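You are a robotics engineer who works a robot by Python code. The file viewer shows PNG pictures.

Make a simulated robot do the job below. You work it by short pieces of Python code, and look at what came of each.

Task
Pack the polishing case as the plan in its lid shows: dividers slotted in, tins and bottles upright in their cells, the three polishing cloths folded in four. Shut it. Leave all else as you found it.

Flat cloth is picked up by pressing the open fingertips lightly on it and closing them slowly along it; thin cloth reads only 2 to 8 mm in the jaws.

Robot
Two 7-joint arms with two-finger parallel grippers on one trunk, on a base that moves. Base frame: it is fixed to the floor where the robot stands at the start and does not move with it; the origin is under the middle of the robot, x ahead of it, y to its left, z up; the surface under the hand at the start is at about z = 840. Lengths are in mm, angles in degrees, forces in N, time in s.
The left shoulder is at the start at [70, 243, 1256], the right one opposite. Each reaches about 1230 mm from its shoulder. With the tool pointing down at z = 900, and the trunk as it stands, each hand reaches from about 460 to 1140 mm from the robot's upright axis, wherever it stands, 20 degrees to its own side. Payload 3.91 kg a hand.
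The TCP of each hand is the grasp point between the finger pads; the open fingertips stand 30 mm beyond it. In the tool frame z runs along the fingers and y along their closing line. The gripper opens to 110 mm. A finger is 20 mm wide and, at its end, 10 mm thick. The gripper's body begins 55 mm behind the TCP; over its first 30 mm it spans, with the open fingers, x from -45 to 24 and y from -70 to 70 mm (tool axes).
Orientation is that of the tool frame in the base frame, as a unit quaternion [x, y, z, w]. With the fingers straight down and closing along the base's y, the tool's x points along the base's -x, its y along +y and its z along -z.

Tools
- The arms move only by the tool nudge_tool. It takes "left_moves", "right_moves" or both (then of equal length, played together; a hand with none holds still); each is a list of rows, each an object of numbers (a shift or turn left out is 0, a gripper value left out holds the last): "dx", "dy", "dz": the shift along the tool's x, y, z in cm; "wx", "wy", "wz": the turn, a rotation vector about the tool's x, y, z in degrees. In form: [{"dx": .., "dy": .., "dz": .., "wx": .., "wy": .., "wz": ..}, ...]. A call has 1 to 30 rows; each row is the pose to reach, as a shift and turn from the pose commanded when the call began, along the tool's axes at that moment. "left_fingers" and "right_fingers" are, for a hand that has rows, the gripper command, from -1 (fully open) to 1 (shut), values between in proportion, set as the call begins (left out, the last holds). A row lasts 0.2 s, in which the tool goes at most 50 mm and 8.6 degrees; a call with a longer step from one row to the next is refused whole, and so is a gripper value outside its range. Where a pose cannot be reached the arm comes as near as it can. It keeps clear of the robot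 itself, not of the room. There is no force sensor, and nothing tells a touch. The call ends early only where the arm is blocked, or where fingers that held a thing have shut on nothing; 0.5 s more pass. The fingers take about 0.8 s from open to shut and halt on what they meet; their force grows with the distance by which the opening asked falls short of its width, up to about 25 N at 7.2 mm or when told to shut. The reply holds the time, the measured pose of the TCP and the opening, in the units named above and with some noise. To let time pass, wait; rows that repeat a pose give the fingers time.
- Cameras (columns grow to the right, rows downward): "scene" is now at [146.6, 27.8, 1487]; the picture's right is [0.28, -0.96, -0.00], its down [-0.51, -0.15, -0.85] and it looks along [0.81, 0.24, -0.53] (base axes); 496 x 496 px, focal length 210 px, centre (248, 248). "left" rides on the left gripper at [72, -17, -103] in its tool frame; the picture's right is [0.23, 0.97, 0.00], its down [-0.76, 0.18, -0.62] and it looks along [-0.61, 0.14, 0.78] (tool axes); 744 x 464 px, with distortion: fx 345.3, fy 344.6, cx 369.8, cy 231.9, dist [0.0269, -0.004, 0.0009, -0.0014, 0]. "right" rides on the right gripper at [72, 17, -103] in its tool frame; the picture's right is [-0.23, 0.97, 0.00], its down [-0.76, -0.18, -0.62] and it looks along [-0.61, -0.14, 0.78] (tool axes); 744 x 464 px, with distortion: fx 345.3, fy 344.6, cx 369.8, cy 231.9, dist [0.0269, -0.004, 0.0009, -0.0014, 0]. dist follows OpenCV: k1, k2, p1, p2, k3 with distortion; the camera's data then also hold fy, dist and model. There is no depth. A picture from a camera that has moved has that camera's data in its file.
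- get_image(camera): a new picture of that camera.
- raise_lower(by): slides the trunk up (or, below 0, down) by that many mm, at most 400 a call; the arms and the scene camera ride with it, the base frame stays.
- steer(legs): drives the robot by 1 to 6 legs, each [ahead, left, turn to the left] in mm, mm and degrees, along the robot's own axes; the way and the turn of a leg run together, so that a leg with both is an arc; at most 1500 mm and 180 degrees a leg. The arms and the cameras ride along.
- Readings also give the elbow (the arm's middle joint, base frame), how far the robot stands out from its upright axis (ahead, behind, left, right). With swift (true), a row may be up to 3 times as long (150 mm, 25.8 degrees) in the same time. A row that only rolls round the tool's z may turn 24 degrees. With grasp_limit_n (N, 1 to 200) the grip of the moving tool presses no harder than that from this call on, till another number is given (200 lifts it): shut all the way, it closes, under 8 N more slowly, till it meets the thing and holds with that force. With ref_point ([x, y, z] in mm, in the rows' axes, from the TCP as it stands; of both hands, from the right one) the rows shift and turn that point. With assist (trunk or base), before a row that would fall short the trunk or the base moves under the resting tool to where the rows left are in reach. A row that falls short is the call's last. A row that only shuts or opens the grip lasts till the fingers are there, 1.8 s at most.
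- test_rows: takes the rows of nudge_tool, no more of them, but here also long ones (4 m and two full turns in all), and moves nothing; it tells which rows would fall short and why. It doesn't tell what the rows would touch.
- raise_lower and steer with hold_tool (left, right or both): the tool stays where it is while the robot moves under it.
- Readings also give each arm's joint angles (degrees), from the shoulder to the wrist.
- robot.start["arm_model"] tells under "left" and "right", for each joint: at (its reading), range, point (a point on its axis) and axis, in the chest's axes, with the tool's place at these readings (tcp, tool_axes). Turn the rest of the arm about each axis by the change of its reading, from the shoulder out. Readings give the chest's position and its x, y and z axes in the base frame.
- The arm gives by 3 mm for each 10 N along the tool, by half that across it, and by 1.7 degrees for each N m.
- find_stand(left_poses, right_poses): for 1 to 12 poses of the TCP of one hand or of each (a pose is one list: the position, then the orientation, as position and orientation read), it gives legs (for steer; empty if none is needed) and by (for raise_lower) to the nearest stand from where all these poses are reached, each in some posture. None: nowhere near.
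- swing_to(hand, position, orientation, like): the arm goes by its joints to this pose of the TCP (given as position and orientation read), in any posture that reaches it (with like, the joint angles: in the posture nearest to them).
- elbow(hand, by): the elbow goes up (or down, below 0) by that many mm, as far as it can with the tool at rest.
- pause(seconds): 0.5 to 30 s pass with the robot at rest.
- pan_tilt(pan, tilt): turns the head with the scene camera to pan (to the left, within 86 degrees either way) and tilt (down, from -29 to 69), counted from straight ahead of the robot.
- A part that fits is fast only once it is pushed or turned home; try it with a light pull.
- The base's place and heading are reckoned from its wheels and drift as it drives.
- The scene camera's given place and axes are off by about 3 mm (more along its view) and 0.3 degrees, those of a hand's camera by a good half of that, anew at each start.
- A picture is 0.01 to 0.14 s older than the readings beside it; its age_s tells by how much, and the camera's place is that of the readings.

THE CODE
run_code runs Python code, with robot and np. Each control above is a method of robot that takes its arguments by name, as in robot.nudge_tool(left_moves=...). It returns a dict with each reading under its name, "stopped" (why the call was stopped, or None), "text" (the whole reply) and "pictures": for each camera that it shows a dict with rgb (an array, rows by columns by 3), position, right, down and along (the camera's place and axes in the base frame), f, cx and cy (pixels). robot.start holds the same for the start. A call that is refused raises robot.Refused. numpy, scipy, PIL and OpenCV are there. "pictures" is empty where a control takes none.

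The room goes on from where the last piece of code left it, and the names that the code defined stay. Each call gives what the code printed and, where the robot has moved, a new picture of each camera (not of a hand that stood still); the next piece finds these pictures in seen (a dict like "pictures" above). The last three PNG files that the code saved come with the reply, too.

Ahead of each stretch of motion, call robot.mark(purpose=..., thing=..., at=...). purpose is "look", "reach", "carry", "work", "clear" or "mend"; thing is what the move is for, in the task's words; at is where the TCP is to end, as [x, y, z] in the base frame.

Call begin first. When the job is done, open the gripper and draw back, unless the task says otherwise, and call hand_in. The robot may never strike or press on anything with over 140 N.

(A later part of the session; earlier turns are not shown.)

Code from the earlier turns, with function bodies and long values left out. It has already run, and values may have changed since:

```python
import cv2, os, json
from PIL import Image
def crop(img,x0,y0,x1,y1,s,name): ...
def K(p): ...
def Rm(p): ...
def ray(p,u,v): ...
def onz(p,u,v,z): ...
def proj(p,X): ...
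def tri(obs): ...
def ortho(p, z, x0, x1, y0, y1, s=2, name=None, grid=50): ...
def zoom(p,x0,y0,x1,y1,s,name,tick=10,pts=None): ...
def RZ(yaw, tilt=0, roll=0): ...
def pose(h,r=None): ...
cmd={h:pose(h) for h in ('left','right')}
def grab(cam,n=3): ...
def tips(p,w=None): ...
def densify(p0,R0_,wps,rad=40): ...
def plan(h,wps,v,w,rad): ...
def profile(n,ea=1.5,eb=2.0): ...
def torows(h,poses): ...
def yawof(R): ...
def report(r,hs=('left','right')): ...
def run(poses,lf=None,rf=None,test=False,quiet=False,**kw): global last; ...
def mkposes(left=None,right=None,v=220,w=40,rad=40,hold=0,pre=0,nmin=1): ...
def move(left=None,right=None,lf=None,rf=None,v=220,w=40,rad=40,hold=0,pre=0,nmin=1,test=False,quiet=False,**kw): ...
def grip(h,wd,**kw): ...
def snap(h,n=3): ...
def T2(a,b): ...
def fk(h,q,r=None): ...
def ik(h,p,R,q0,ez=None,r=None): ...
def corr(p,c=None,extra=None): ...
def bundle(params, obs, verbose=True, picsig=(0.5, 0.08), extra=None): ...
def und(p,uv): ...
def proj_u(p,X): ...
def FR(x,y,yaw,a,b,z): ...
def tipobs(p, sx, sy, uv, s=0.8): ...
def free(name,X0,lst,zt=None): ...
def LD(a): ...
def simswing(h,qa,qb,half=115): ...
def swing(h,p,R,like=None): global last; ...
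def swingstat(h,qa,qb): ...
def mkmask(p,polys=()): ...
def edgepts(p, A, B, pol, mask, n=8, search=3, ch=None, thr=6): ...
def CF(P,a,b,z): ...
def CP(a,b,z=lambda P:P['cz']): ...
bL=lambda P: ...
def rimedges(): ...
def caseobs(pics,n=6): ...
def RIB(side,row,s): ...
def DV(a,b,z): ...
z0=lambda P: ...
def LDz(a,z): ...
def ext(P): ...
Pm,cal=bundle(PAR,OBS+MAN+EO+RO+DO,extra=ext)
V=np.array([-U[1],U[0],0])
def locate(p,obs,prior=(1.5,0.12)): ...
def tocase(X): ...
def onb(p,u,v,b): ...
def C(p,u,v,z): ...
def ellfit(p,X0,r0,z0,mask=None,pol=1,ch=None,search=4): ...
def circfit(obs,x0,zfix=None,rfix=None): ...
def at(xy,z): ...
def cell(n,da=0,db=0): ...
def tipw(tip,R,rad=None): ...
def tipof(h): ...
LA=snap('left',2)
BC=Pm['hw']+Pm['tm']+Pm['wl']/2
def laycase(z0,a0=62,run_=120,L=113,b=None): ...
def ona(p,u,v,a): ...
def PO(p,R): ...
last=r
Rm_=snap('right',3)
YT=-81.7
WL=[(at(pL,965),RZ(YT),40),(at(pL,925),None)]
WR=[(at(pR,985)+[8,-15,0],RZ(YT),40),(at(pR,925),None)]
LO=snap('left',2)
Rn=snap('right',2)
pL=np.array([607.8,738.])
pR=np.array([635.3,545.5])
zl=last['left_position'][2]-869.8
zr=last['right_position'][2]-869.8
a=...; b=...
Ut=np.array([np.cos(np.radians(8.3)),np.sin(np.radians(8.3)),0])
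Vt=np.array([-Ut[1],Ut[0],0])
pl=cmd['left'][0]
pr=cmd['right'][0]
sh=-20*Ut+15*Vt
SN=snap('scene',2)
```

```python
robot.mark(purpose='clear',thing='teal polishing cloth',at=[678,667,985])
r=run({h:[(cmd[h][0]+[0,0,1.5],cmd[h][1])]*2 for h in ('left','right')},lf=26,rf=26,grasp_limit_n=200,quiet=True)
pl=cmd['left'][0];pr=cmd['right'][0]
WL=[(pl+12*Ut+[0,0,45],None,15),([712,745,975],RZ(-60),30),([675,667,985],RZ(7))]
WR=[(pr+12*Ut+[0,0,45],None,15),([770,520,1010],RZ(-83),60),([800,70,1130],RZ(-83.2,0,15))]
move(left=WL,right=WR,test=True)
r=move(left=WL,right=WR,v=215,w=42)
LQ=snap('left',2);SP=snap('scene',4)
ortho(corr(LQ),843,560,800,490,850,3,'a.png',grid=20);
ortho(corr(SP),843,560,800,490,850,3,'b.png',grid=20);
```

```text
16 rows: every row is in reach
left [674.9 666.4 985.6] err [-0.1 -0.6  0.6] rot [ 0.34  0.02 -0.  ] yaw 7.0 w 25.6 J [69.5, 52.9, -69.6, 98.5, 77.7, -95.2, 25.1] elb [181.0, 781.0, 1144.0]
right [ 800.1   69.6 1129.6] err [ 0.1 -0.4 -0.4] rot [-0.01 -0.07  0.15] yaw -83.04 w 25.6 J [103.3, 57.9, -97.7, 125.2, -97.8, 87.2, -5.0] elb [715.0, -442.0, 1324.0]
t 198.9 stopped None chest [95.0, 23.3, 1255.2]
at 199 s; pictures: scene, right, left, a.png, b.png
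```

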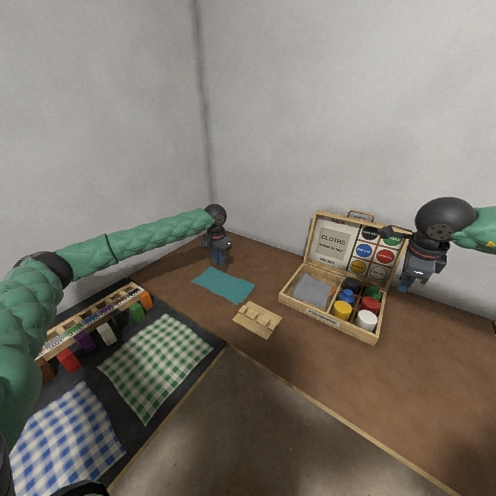

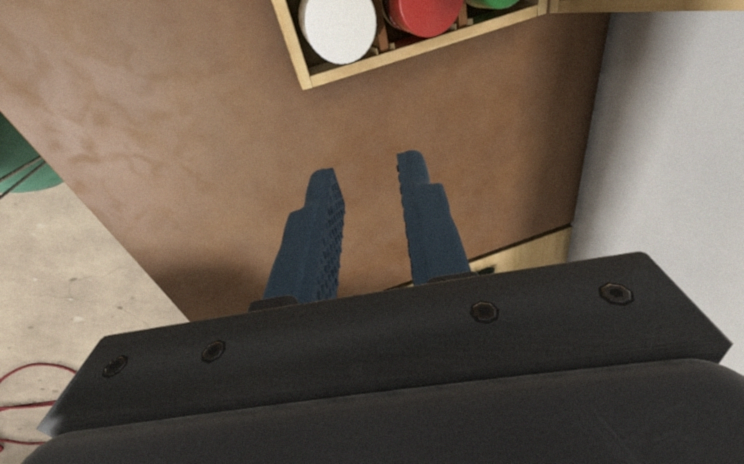

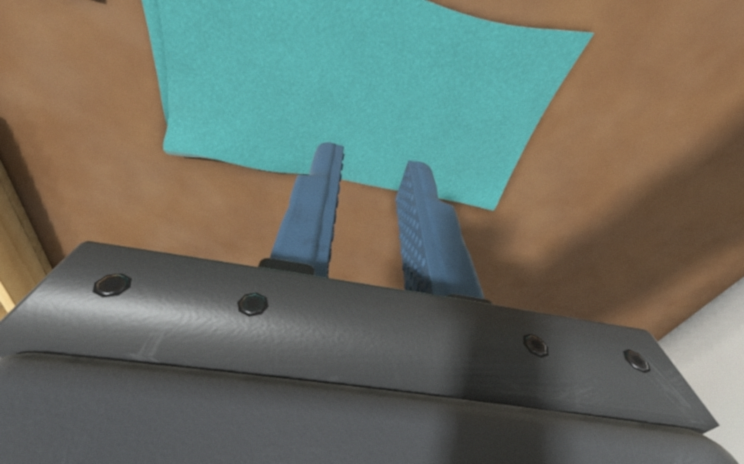

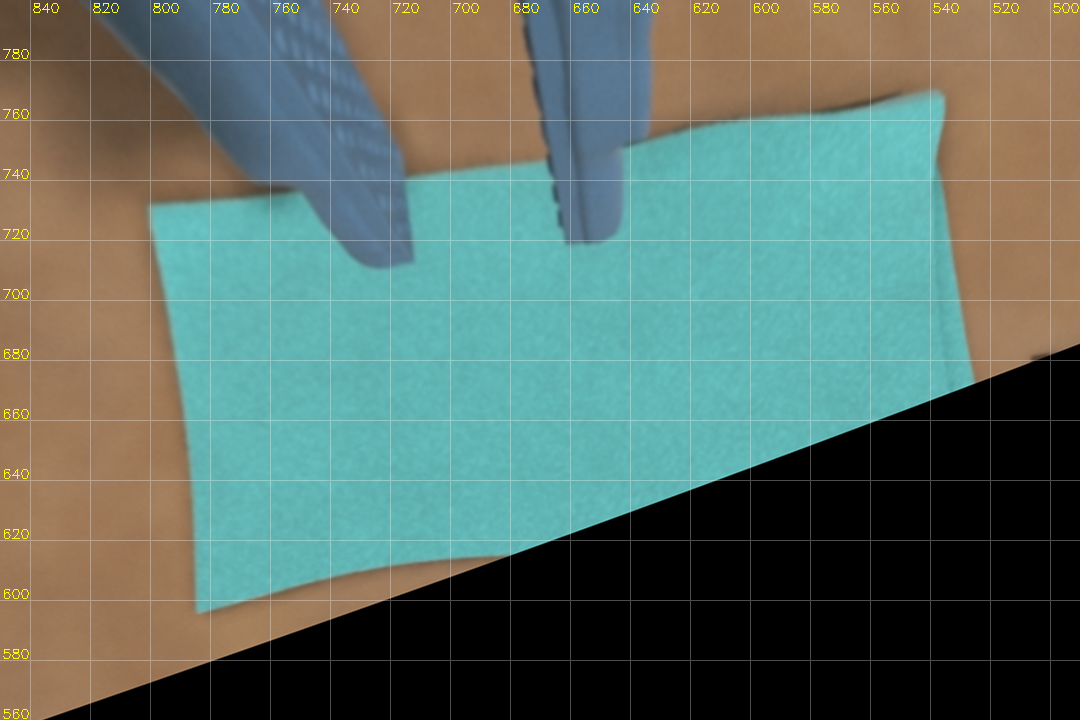

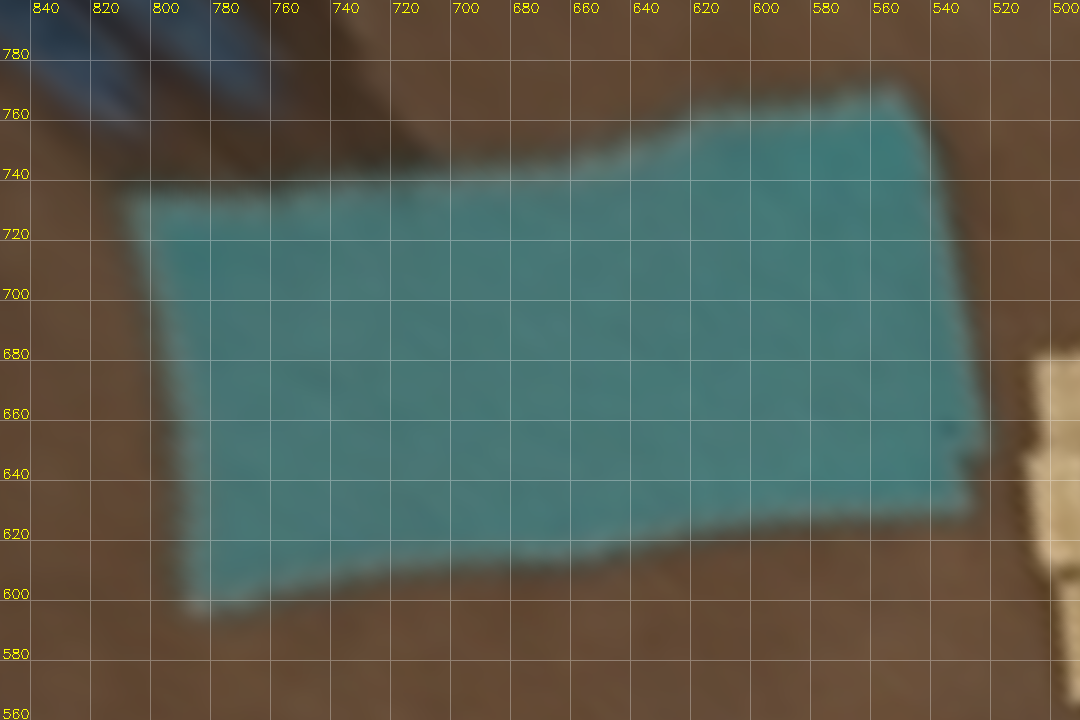

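```python
c2=np.array([685.3,660.7])
robot.mark(purpose='reach',thing='teal polishing cloth',at=list(at(c2,871)))
r=move(left=[(at(c2,930),RZ(6.7),30),(at(c2,870.8),None)],lf=60,v=100)
robot.mark(purpose='work',thing='teal polishing cloth: pinch and fold in four',at=list(at(c2,871)))
r=grip('left',0,grasp_limit_n=7.5)
LR=snap('left',2);SQ=snap('scene',3)
zoom(SQ,175,240,275,320,9,'b.png')
# case after the drive
o=[(Rm_,f,uv,0.8) for f,pol in rimedges() for uv in edgepts(Rm_,*f(Pm),pol,mkmask(Rm_,[[(260,300),(315,165),(345,165),(345,300)],[(395,148),(425,148),(480,280),(410,290)],[(445,165),(710,150),(710,260),(445,290)]]),n=8,search=6)]
print(len(o));qq=locate(Rm_,o,prior=(4,0.1));print(qq['position']-corr(Rm_)['position'])
ortho(corr(Rm_),883.3,740,1060,100,400,3,'a.png',grid=20);
print([CF(Pm,a,b,0)[:2].round(1) for a,b in ((-115.8,76.4),(115.8,76.4),(-115.8,84))])
```

```text
left [685.2 661.  872.3] err [-0.1  0.3  1.5] rot [0.34 0.02 0.3 ] yaw 7.0 w 59.4 J [63.4, 50.4, -72.4, 94.3, 72.5, -87.6, 24.0] elb [189.0, 767.0, 1100.0]
t 200.8 stopped None chest [95.1, 23.1, 1255.7]
left [684.7 660.8 872.3] err [-0.6  0.1  1.5] rot [0.11 0.01 0.18] yaw 6.88 w 13.7 J [63.2, 50.5, -72.2, 94.3, 72.6, -87.6, 23.7] elb [189.0, 767.0, 1099.0]
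t 204.6 stopped None chest [95.0, 22.9, 1255.6]
10
loc [ 1.3  -6.64  9.61  0.01  0.   -0.  ] rms 1.59
[  1.33834672  -0.82093516 -11.64499816]
[array([789.9, 225.4]), array([1019.8,  252.8]), array([789., 233.])]
at 205 s; pictures: scene, left, b.png, a.png
```

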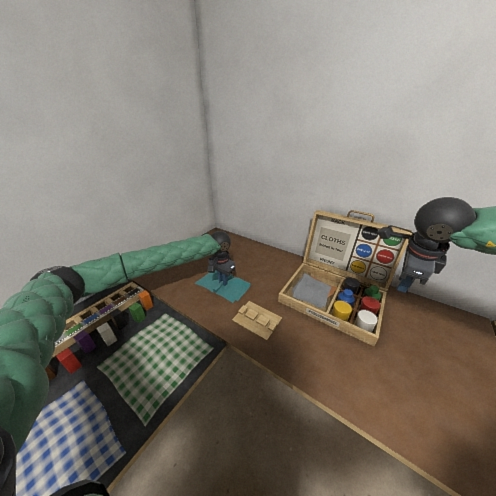

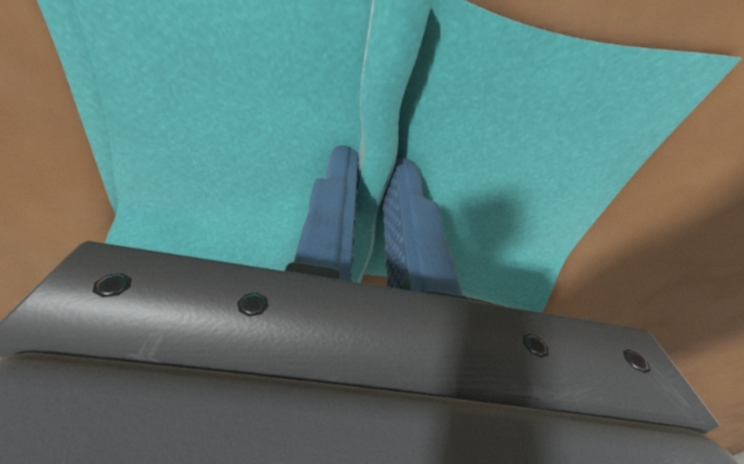

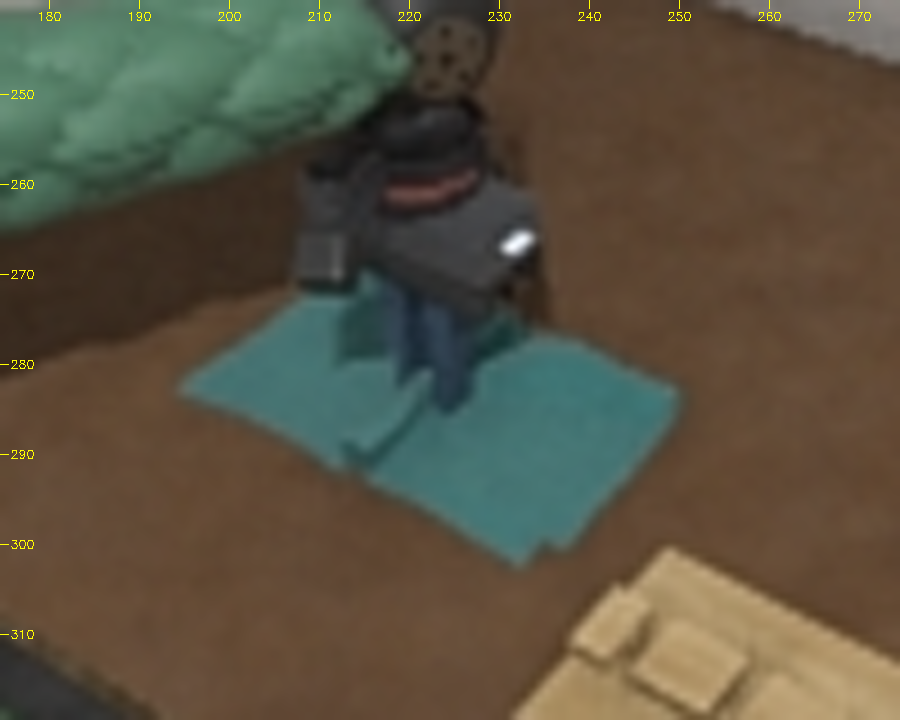

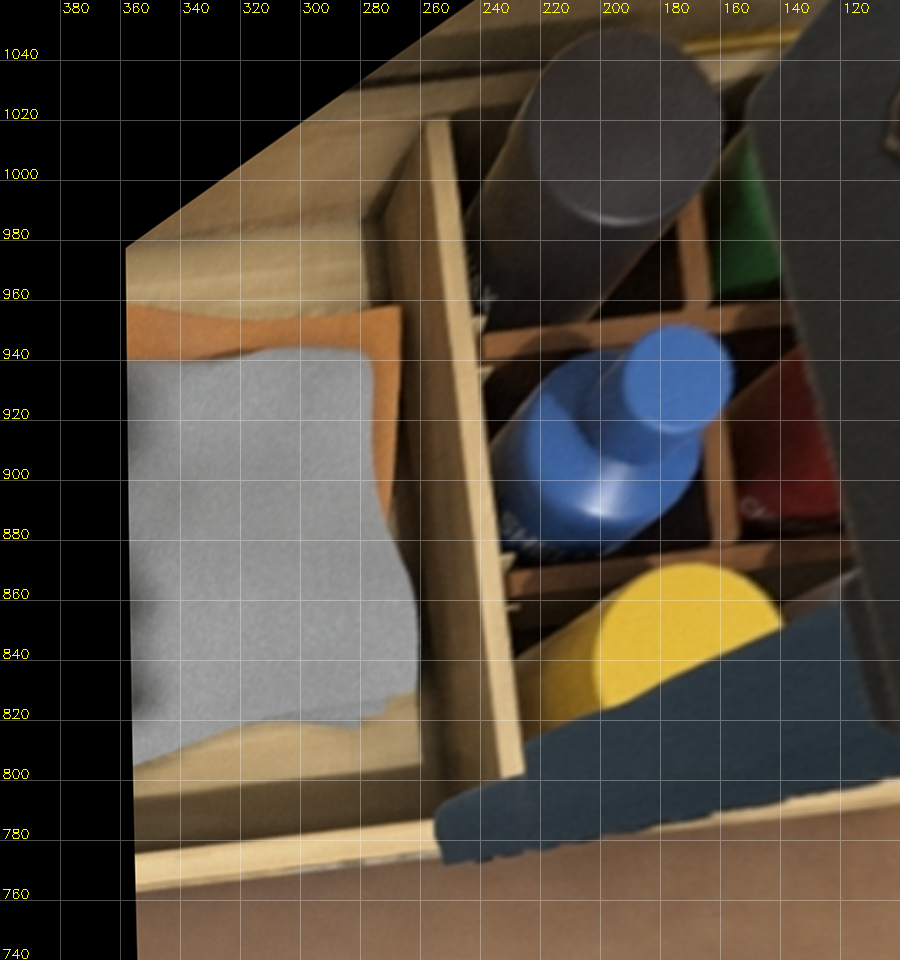

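```python
Pm['cx']+=1;Pm['cy']-=2
r=grip('left',0,grasp_limit_n=15,quiet=True)
tg=CF(Pm,60,BC,0)
robot.mark(purpose='carry',thing='teal polishing cloth',at=list(CF(Pm,-52,BC,915)))
p=cmd['left'][0]
r=move(left=[(at(p,990),None,30),(at(p,1040)+[10,-10,0],RZ(0))],v=120)
LS=snap('left',2);SR=snap('scene',3)
zoom(SR,175,210,275,310,8,'b.png')
if last['left_gripper_width']>2:
    W=[([800,520,1075],RZ(-35),80),(at(tg,1075)+[-15,10,0],RZ(-83.2),30),(at(tg,1040),None)]
    move(left=W,test=True)
    r=move(left=W,v=170,w=38)
    LT=snap('left',2);SS=snap('scene',4)
    zoom(SS,265,205,375,325,8,'a.png')
```

```text
left [ 695.2  650.2 1039.9] err [-0.1 -0.5 -0.1] rot [ 0.11 -0.    0.  ] yaw -0.0 w 12.6 J [73.2, 50.6, -68.6, 97.7, 80.1, -99.2, 19.6] elb [208.0, 777.0, 1162.0]
t 207.9 stopped None chest [95.3, 23.2, 1255.2]
13 rows: every row is in reach
left [ 954.5  339.4 1038.8] err [ 0.3  0.5 -1.2] rot [ 0.1  -0.24 -0.15] yaw -83.35 w 2.5 J [81.5, 12.3, -77.4, 69.8, 77.7, -96.5, -52.2] elb [497.0, 562.0, 1185.0]
t 212.6 stopped None chest [98.3, 20.5, 1255.1]
at 213 s; pictures: scene, left, b.png, a.png
```

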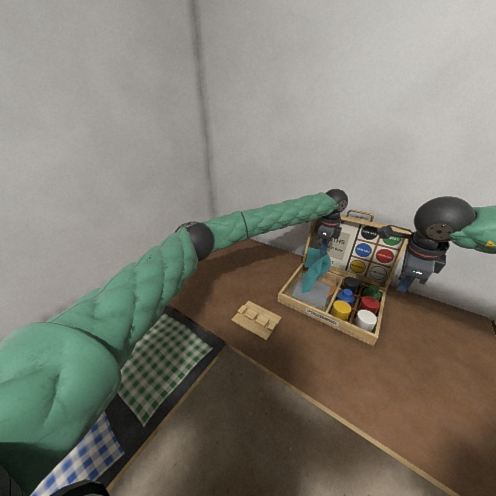

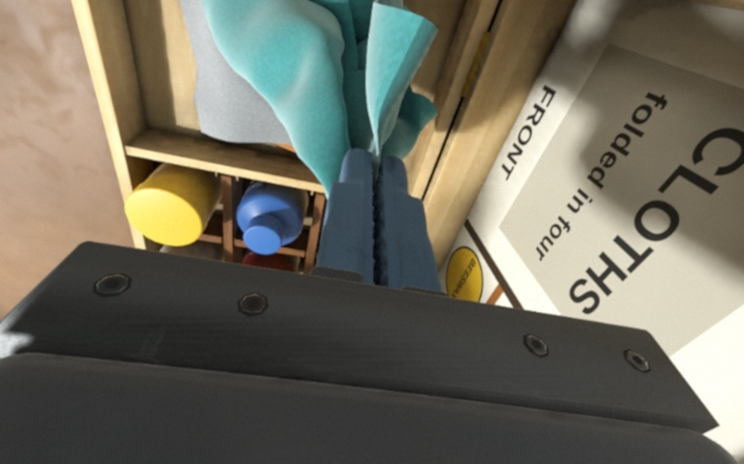

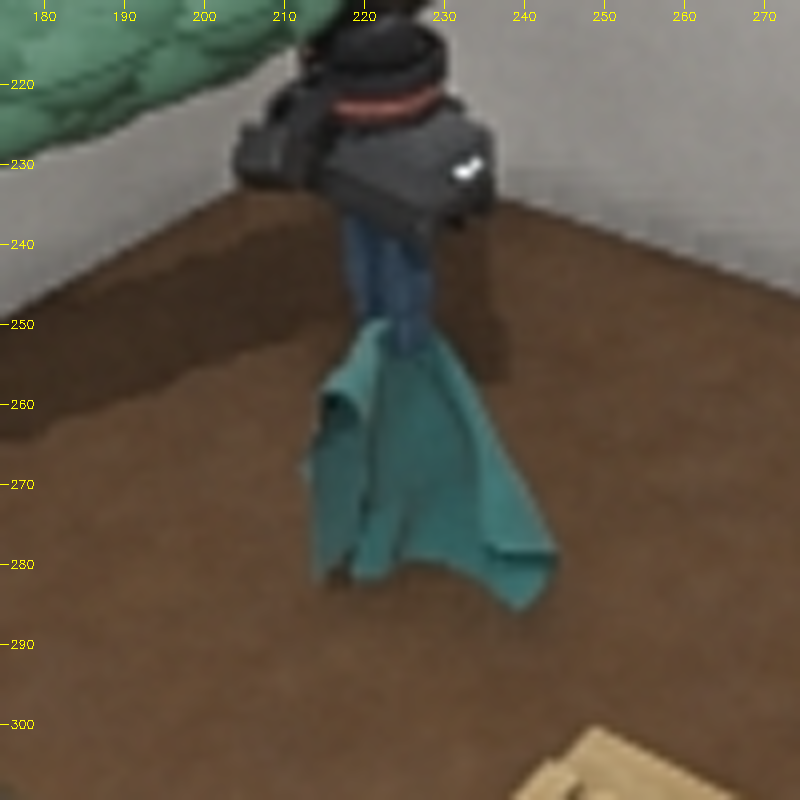

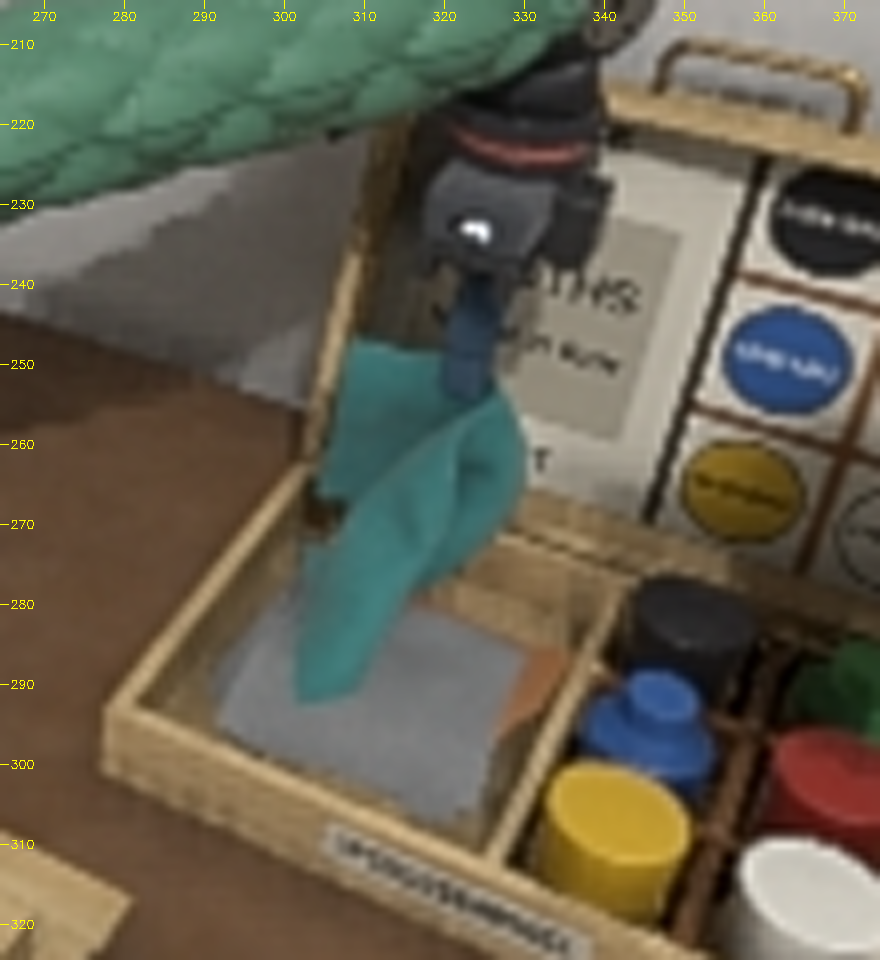

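```python
robot.mark(purpose='mend',thing='teal polishing cloth',at=[760,660,1130])
p=cmd['left'][0]
W=[(at(p,1125)+[-15,0,0],None,30),([860,480,1135],RZ(-60),80),([770,660,1130],RZ(7))]
move(left=W,test=True)
r=move(left=W,v=170,w=38)
LU=snap('left',2);ST=snap('scene',4)
zoom(ST,165,180,285,310,8,'a.png')
zoom(ST,270,245,370,330,8,'b.png')
```

```text
16 rows: every row is in reach
left [ 770.3  659.4 1130.2] err [ 0.3 -0.6  0.2] rot [ 0.11  0.12 -0.12] yaw 6.88 w 2.5 J [80.7, 42.6, -67.6, 85.8, 81.3, -105.1, 22.9] elb [285.0, 752.0, 1202.0]
t 217.6 stopped None chest [96.1, 23.1, 1255.5]
at 220 s; pictures: scene, left, a.png, b.png
```

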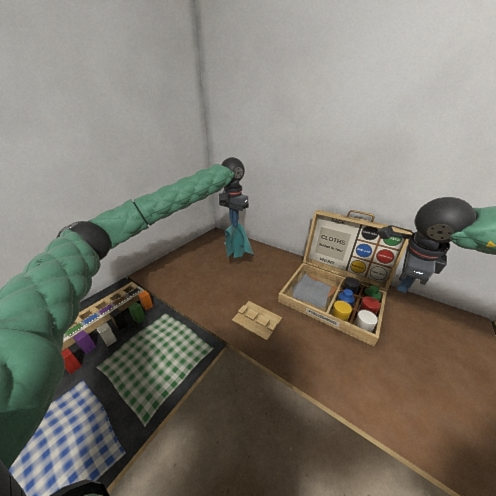

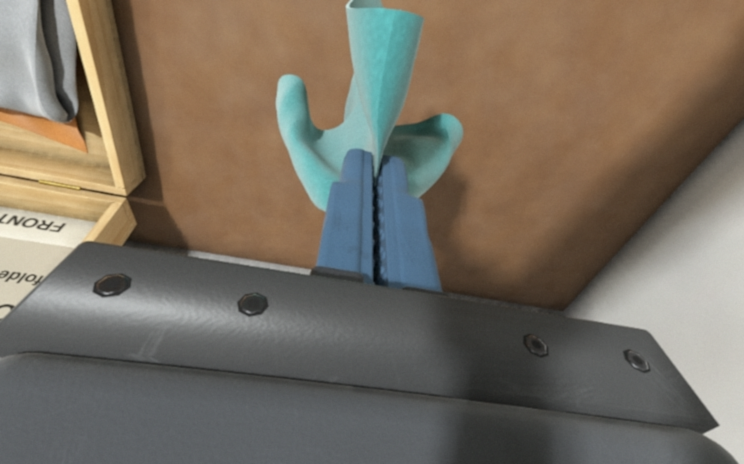

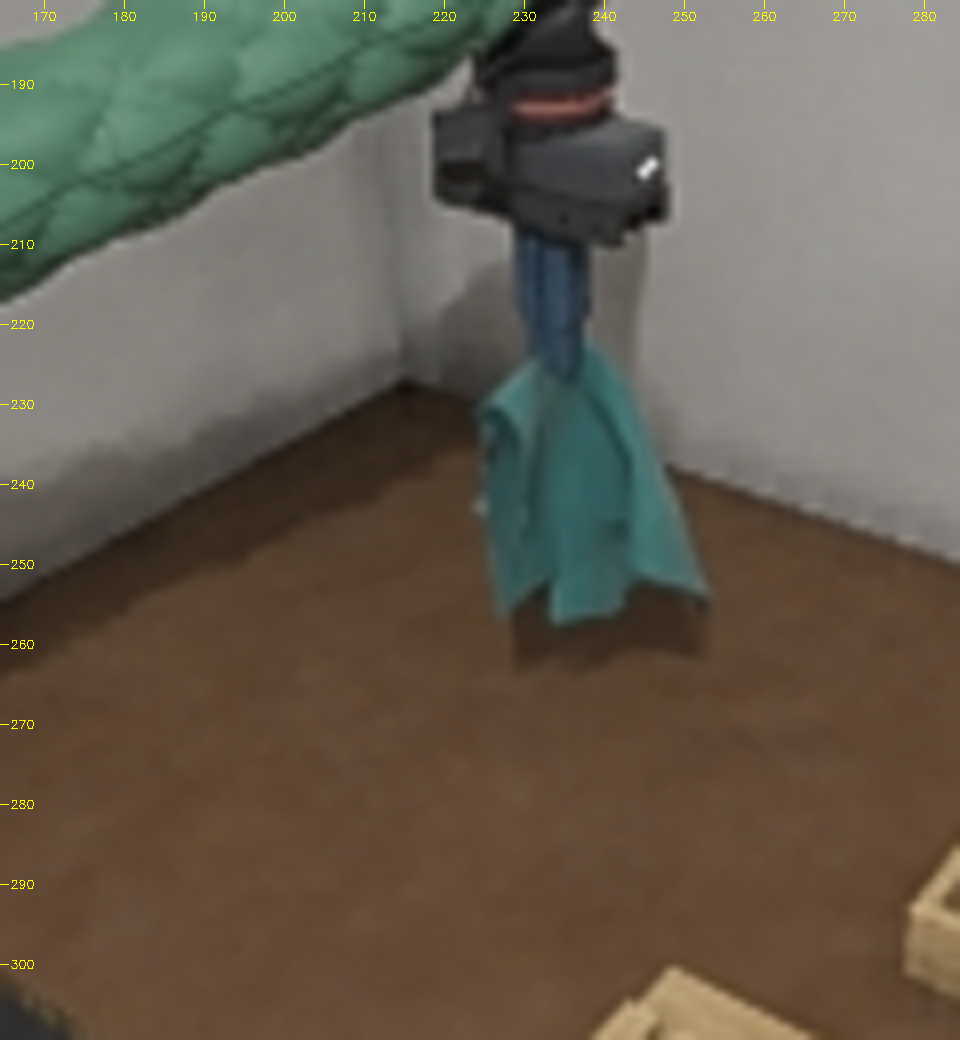

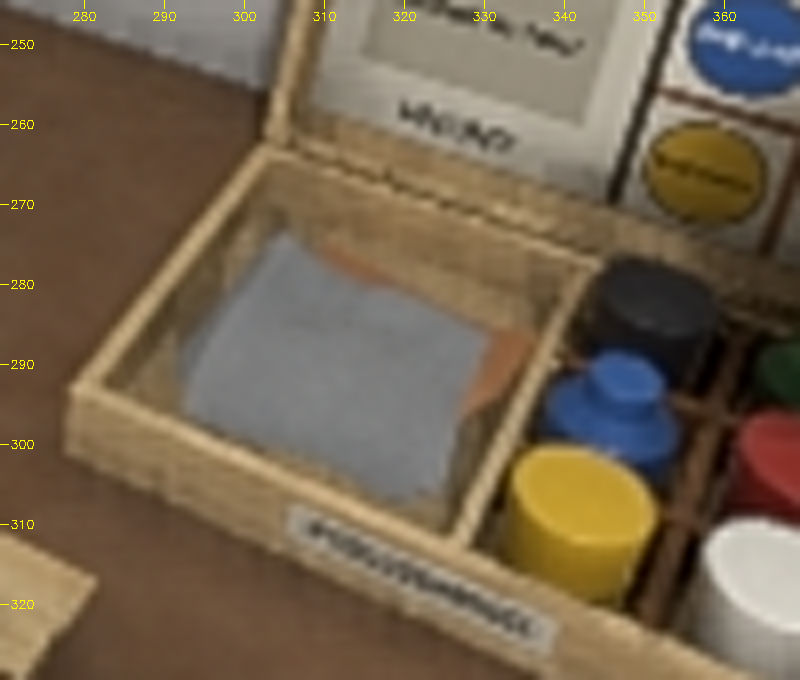

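```python
def crops(lst,box,s,name):
    x0,y0,x1,y1=box
    Image.fromarray(np.hstack([cv2.resize(p['rgb'][y0:y1,x0:x1],None,fx=s,fy=s,interpolation=cv2.INTER_CUBIC) for p in lst])).save(name)
LU=snap('left',4)
crops([LS,LU],(250,0,500,240),3,'a.png')
crops([LA,LT],(190,0,470,240),2.7,'b.png')
ST=snap('scene',8)
zoom(ST,212,212,264,268,16,'c.png',tick=5)
```

```text
at 220 s; pictures: a.png, b.png, c.png
```

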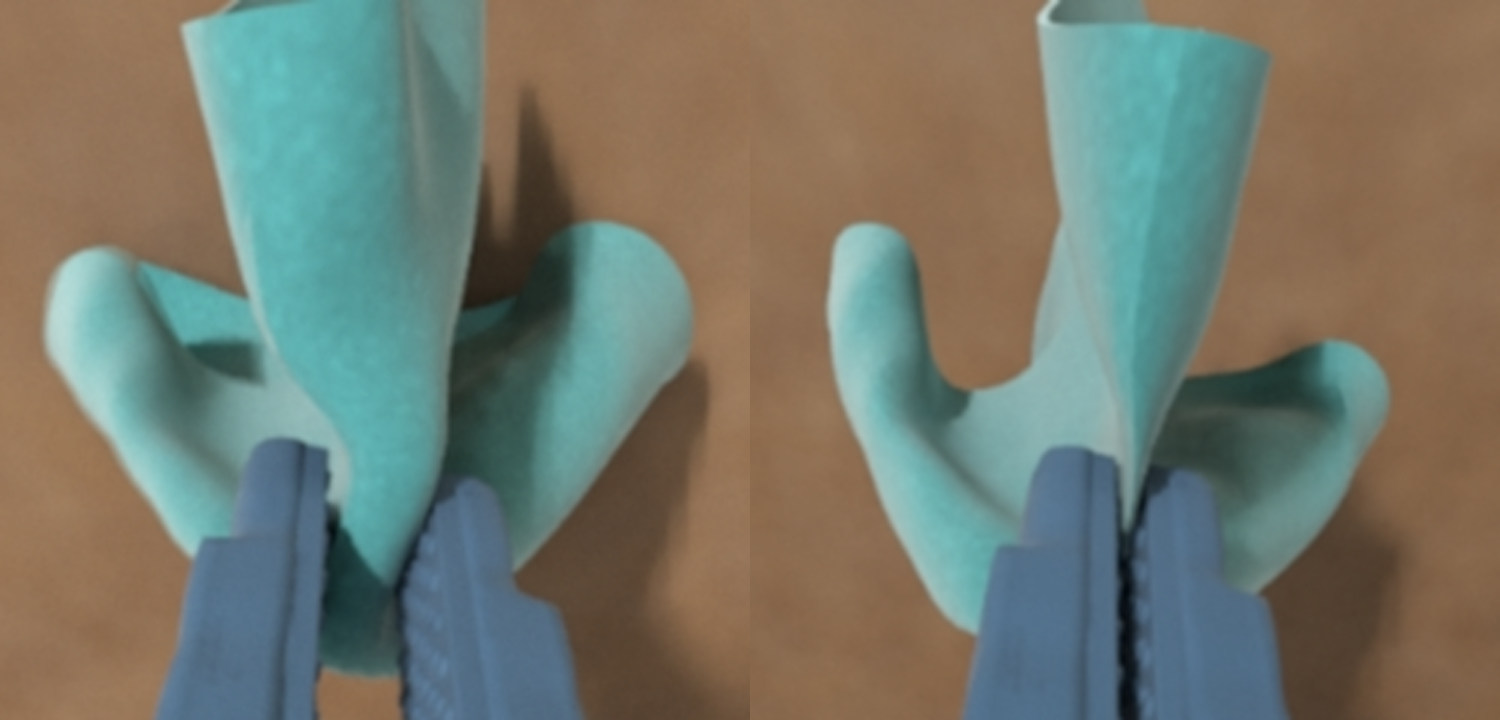

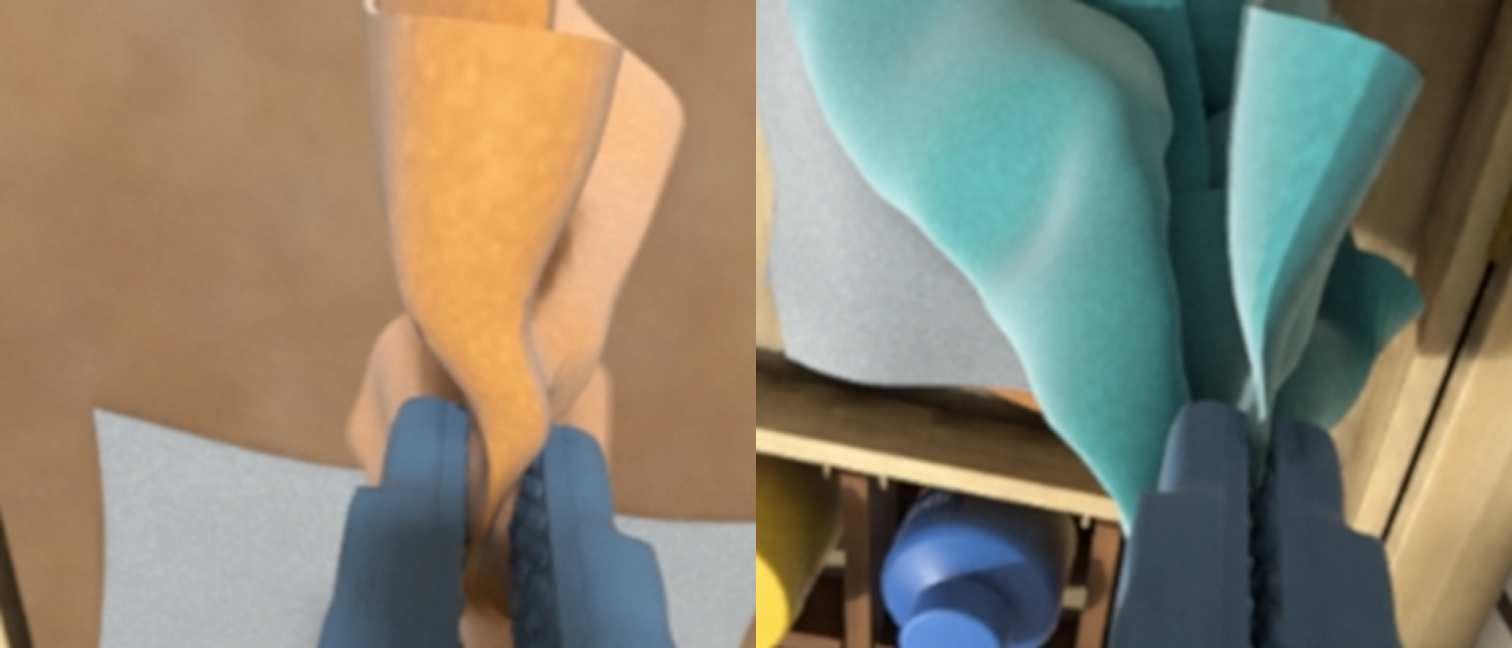

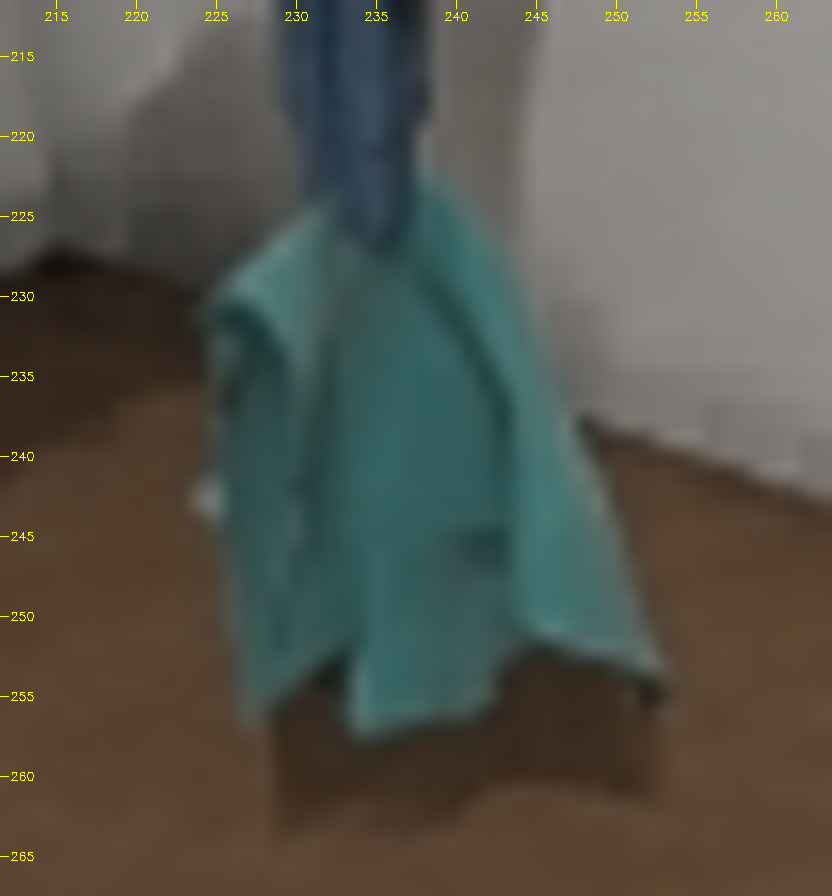

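```python
print(tocase(tipof('left')))
Y7=6.8
W=[tipw(CF(Pm,-20,575,1040),RZ(Y7),40),tipw(CF(Pm,-12,560,985),RZ(Y7,0,4),25),tipw(CF(Pm,-10,440,885),RZ(Y7,0,16),40),tipw(CF(Pm,-10,335,872),RZ(Y7,0,18))]
move(left=W,test=True)
robot.mark(purpose='mend',thing='teal polishing cloth',at=list(W[-1][0]))
r=move(left=W,v=110)
LV=snap('left',3);SU=snap('scene',6)
zoom(SU,225,230,315,300,12,'a.png',tick=5)
ortho(corr(LV),848,740,960,440,700,4,'b.png',grid=20);
```

```text
[ -84.88209896  512.37161236 1100.        ]
12 rows: every row is in reach
left [866.7 483.2 899.9] err [ 0.3 -0.3 -0.6] rot [0.2  0.09 0.06] yaw 6.84 w 2.5 J [72.9, 23.9, -81.4, 79.6, 59.5, -99.2, 36.0] elb [414.0, 640.0, 1112.0]
t 224.1 stopped None chest [97.4, 21.4, 1255.3]
at 224 s; pictures: scene, left, a.png, b.png
```

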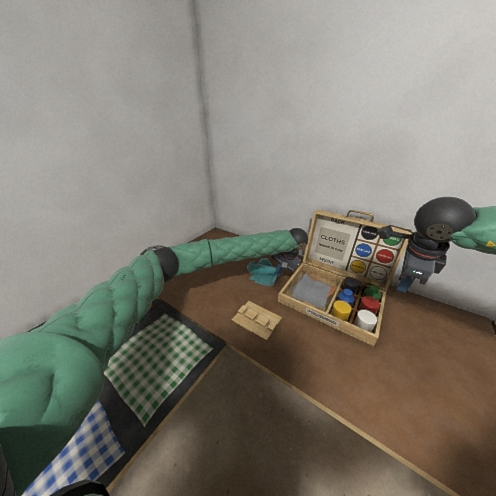

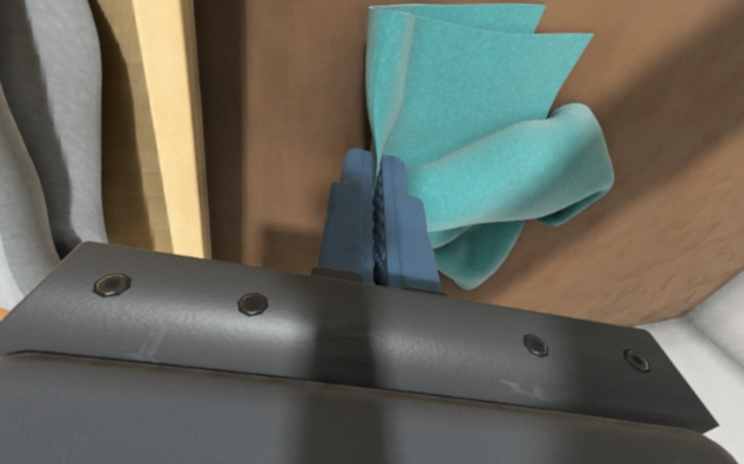

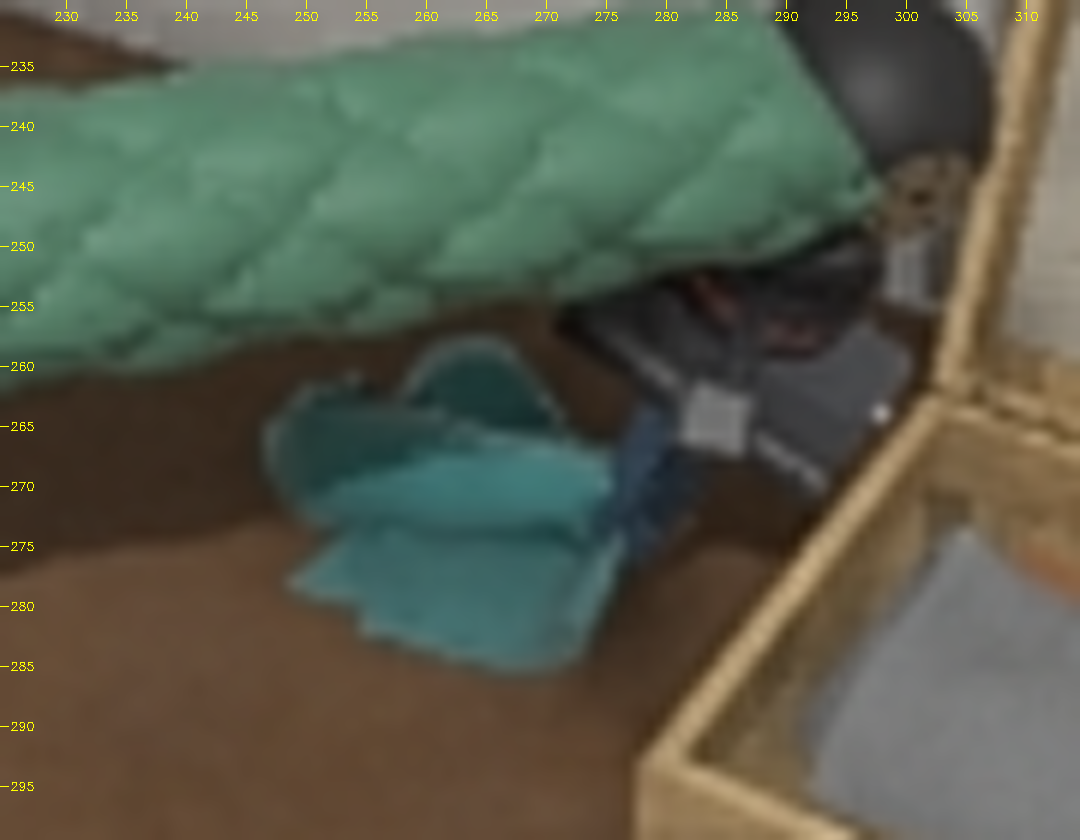

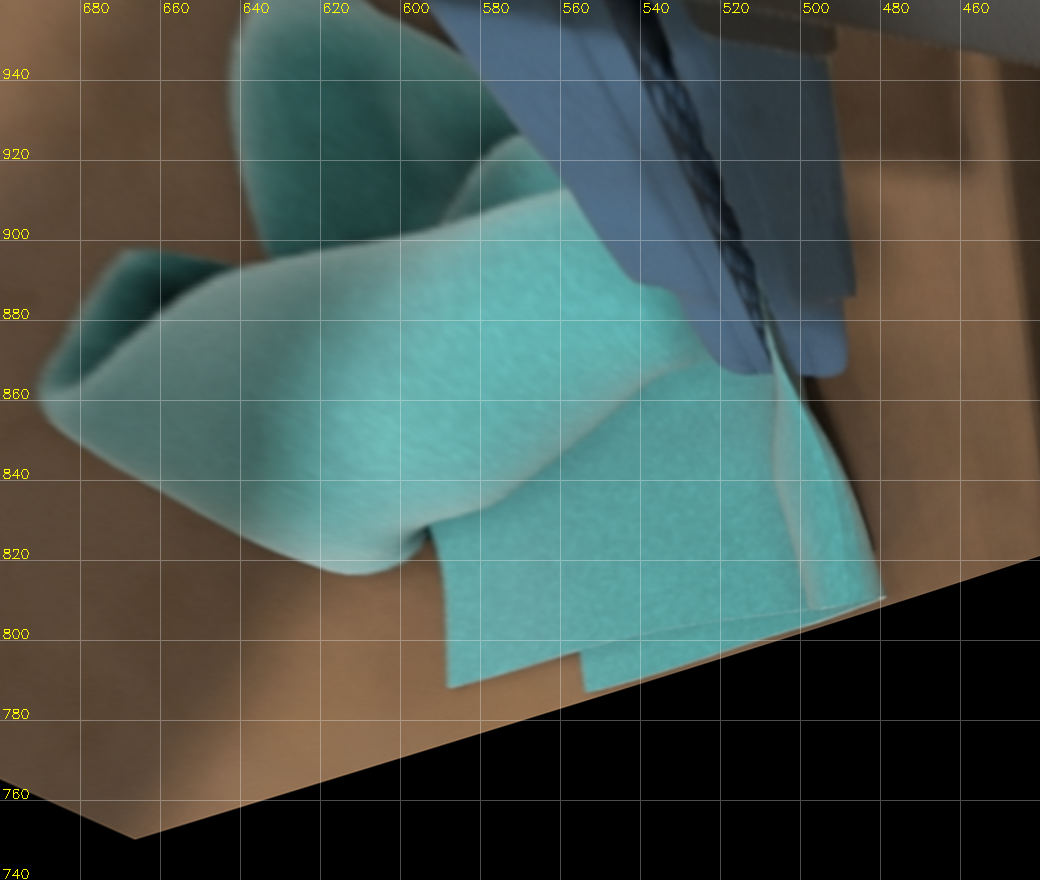

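```python
robot.mark(purpose='mend',thing='teal polishing cloth',at=[790,760,1010])
p,R=cmd['left']
r=run({'left':[(p+[0,0,-8],R),(p+[0,0,-14],R)]},lf=30,grasp_limit_n=200,quiet=True)
p=cmd['left'][0]
WL=[(p-10*V+[0,0,70],None,20),([840,580,1020],RZ(-25),60),([790,750,1010],RZ(-83))]
WR=[([790,300,1060],RZ(-83))]
move(left=WL,right=WR,test=True)
r=move(left=WL,right=WR,v=190,w=42)
LW=snap('left',3);SV=snap('scene',6)
zoom(SV,225,240,305,300,13,'a.png',tick=5)
ortho(corr(LW),843,740,980,460,720,4,'b.png',grid=20);
```

```text
15 rows: every row is in reach
left [ 790.   749.6 1010.6] err [ 0.  -0.4  0.6] rot [ 0.1  -0.24 -0.11] yaw -83.11 w 30.2 J [78.3, 43.2, -75.0, 74.7, 79.4, -93.7, -77.7] elb [278.0, 752.0, 1181.0]
right [ 789.7  300.6 1059.8] err [-0.3  0.6 -0.2] rot [ 0.09 -0.08 -0.19] yaw -83.19 w 25.6 J [95.5, 32.0, -96.7, 103.4, -87.0, 84.9, -1.1] elb [789.0, -206.0, 1298.0]
t 230.0 stopped None chest [96.8, 25.9, 1255.6]
at 230 s; pictures: scene, right, left, a.png, b.png
```

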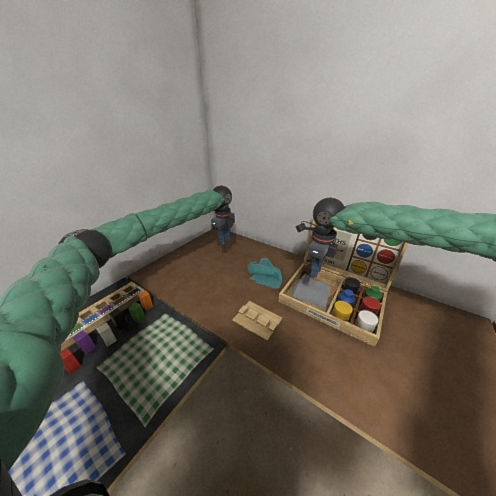

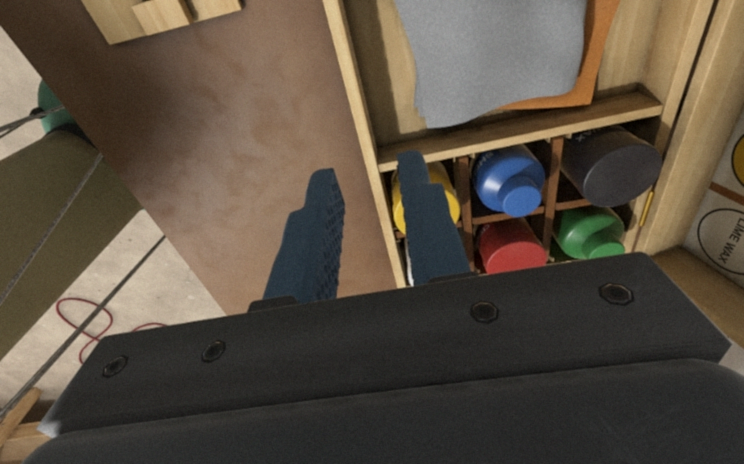

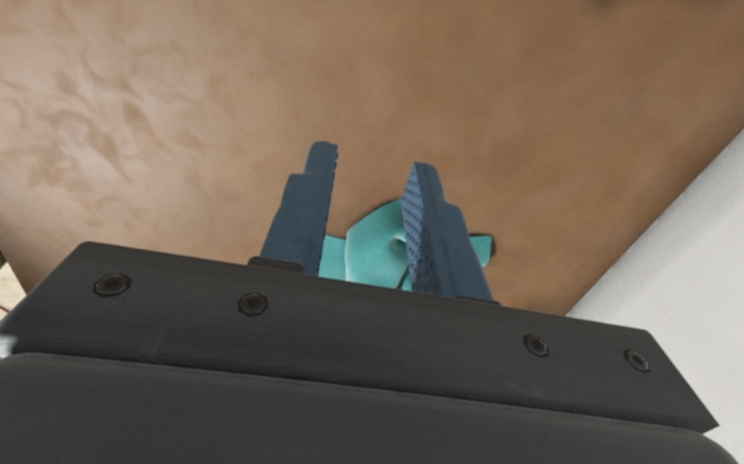

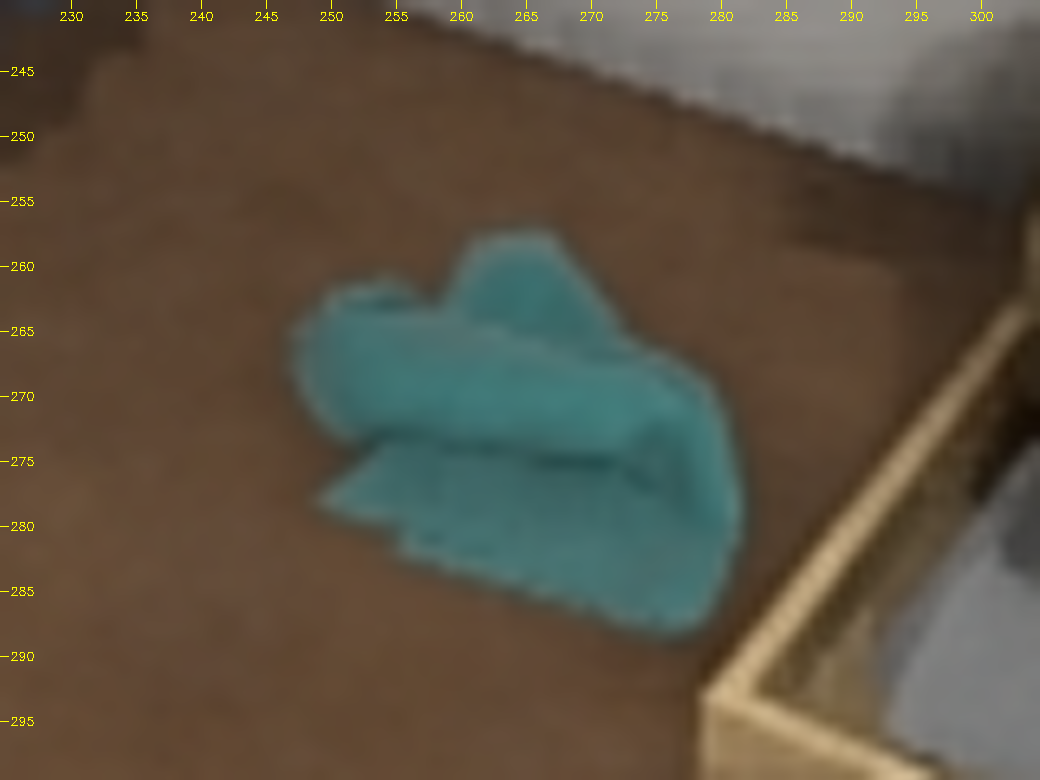

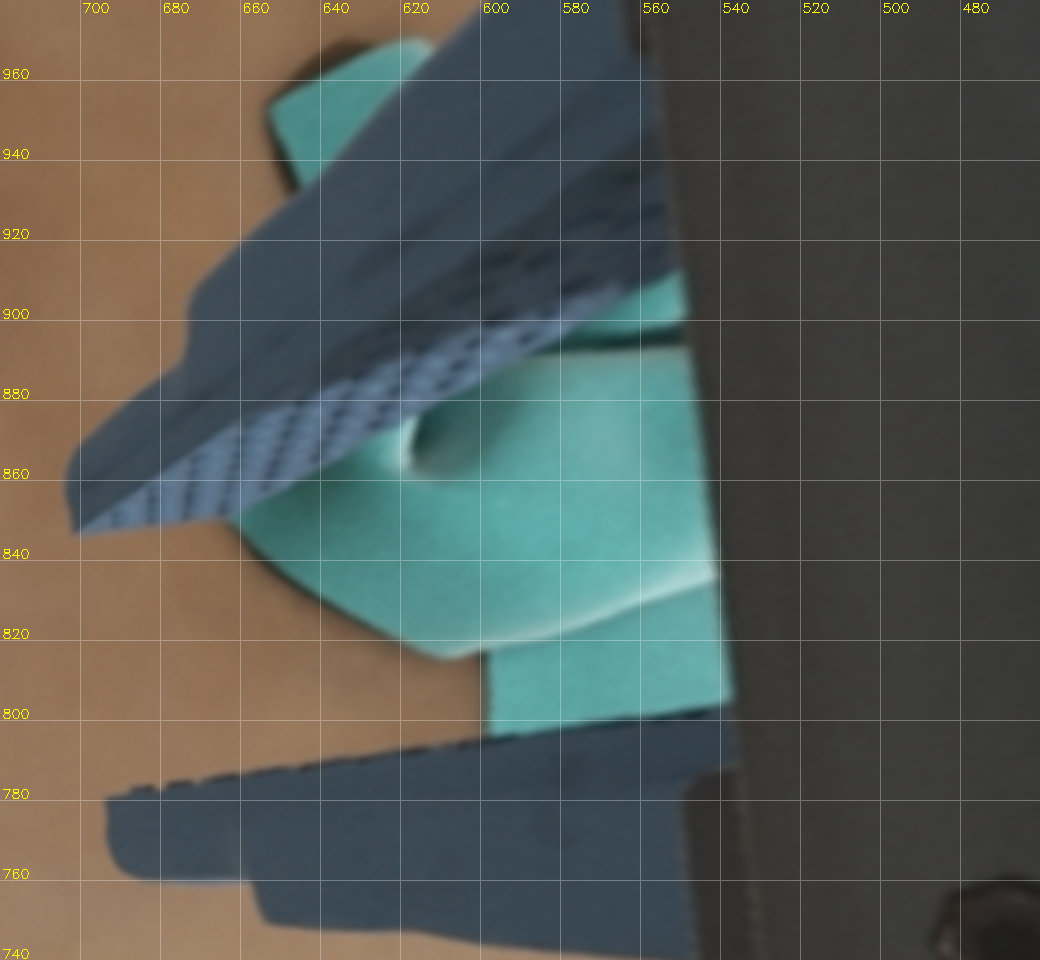

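```python
print(onz(corr(SV),249,278,843),onz(corr(SV),255.3,281.7,842))
robot.mark(purpose='mend',thing='teal polishing cloth, first corner',at=[819,586,871])
W=[([785,400,1040],RZ(0),100),([785,540,1000],RZ(65),40),([785,585,950],RZ(75))]
move(right=W+[([819,586,871],None)],test=True)
r=move(right=W,rf=42,v=190,w=42)
Rp=snap('right',3)
ortho(corr(Rp),843,740,900,500,680,6,'a.png',grid=10);
```

```text
[786.45048948 595.43166027 843.        ] [786.39165289 557.63856146 842.        ]
24 rows: right hand would fall short: row 23, 24 (row 23: joint 7 at its end (1 is at the shoulder); short by 7.0 mm and 0.0 degrees; another posture of the arm reaches the last pose; with assist the robot looks for a place from which the rows are in reach)
right [784.9 585.  950. ] err [-0.1  0.   0. ] rot [-0.02 -0.16  0.05] yaw 75.05 w 41.8 J [86.3, 0.5, -96.5, 64.5, -91.2, 82.0, -166.2] elb [727.0, 81.0, 1217.0]
t 234.7 stopped None chest [96.4, 28.8, 1255.3]
at 235 s; pictures: scene, right, a.png
```

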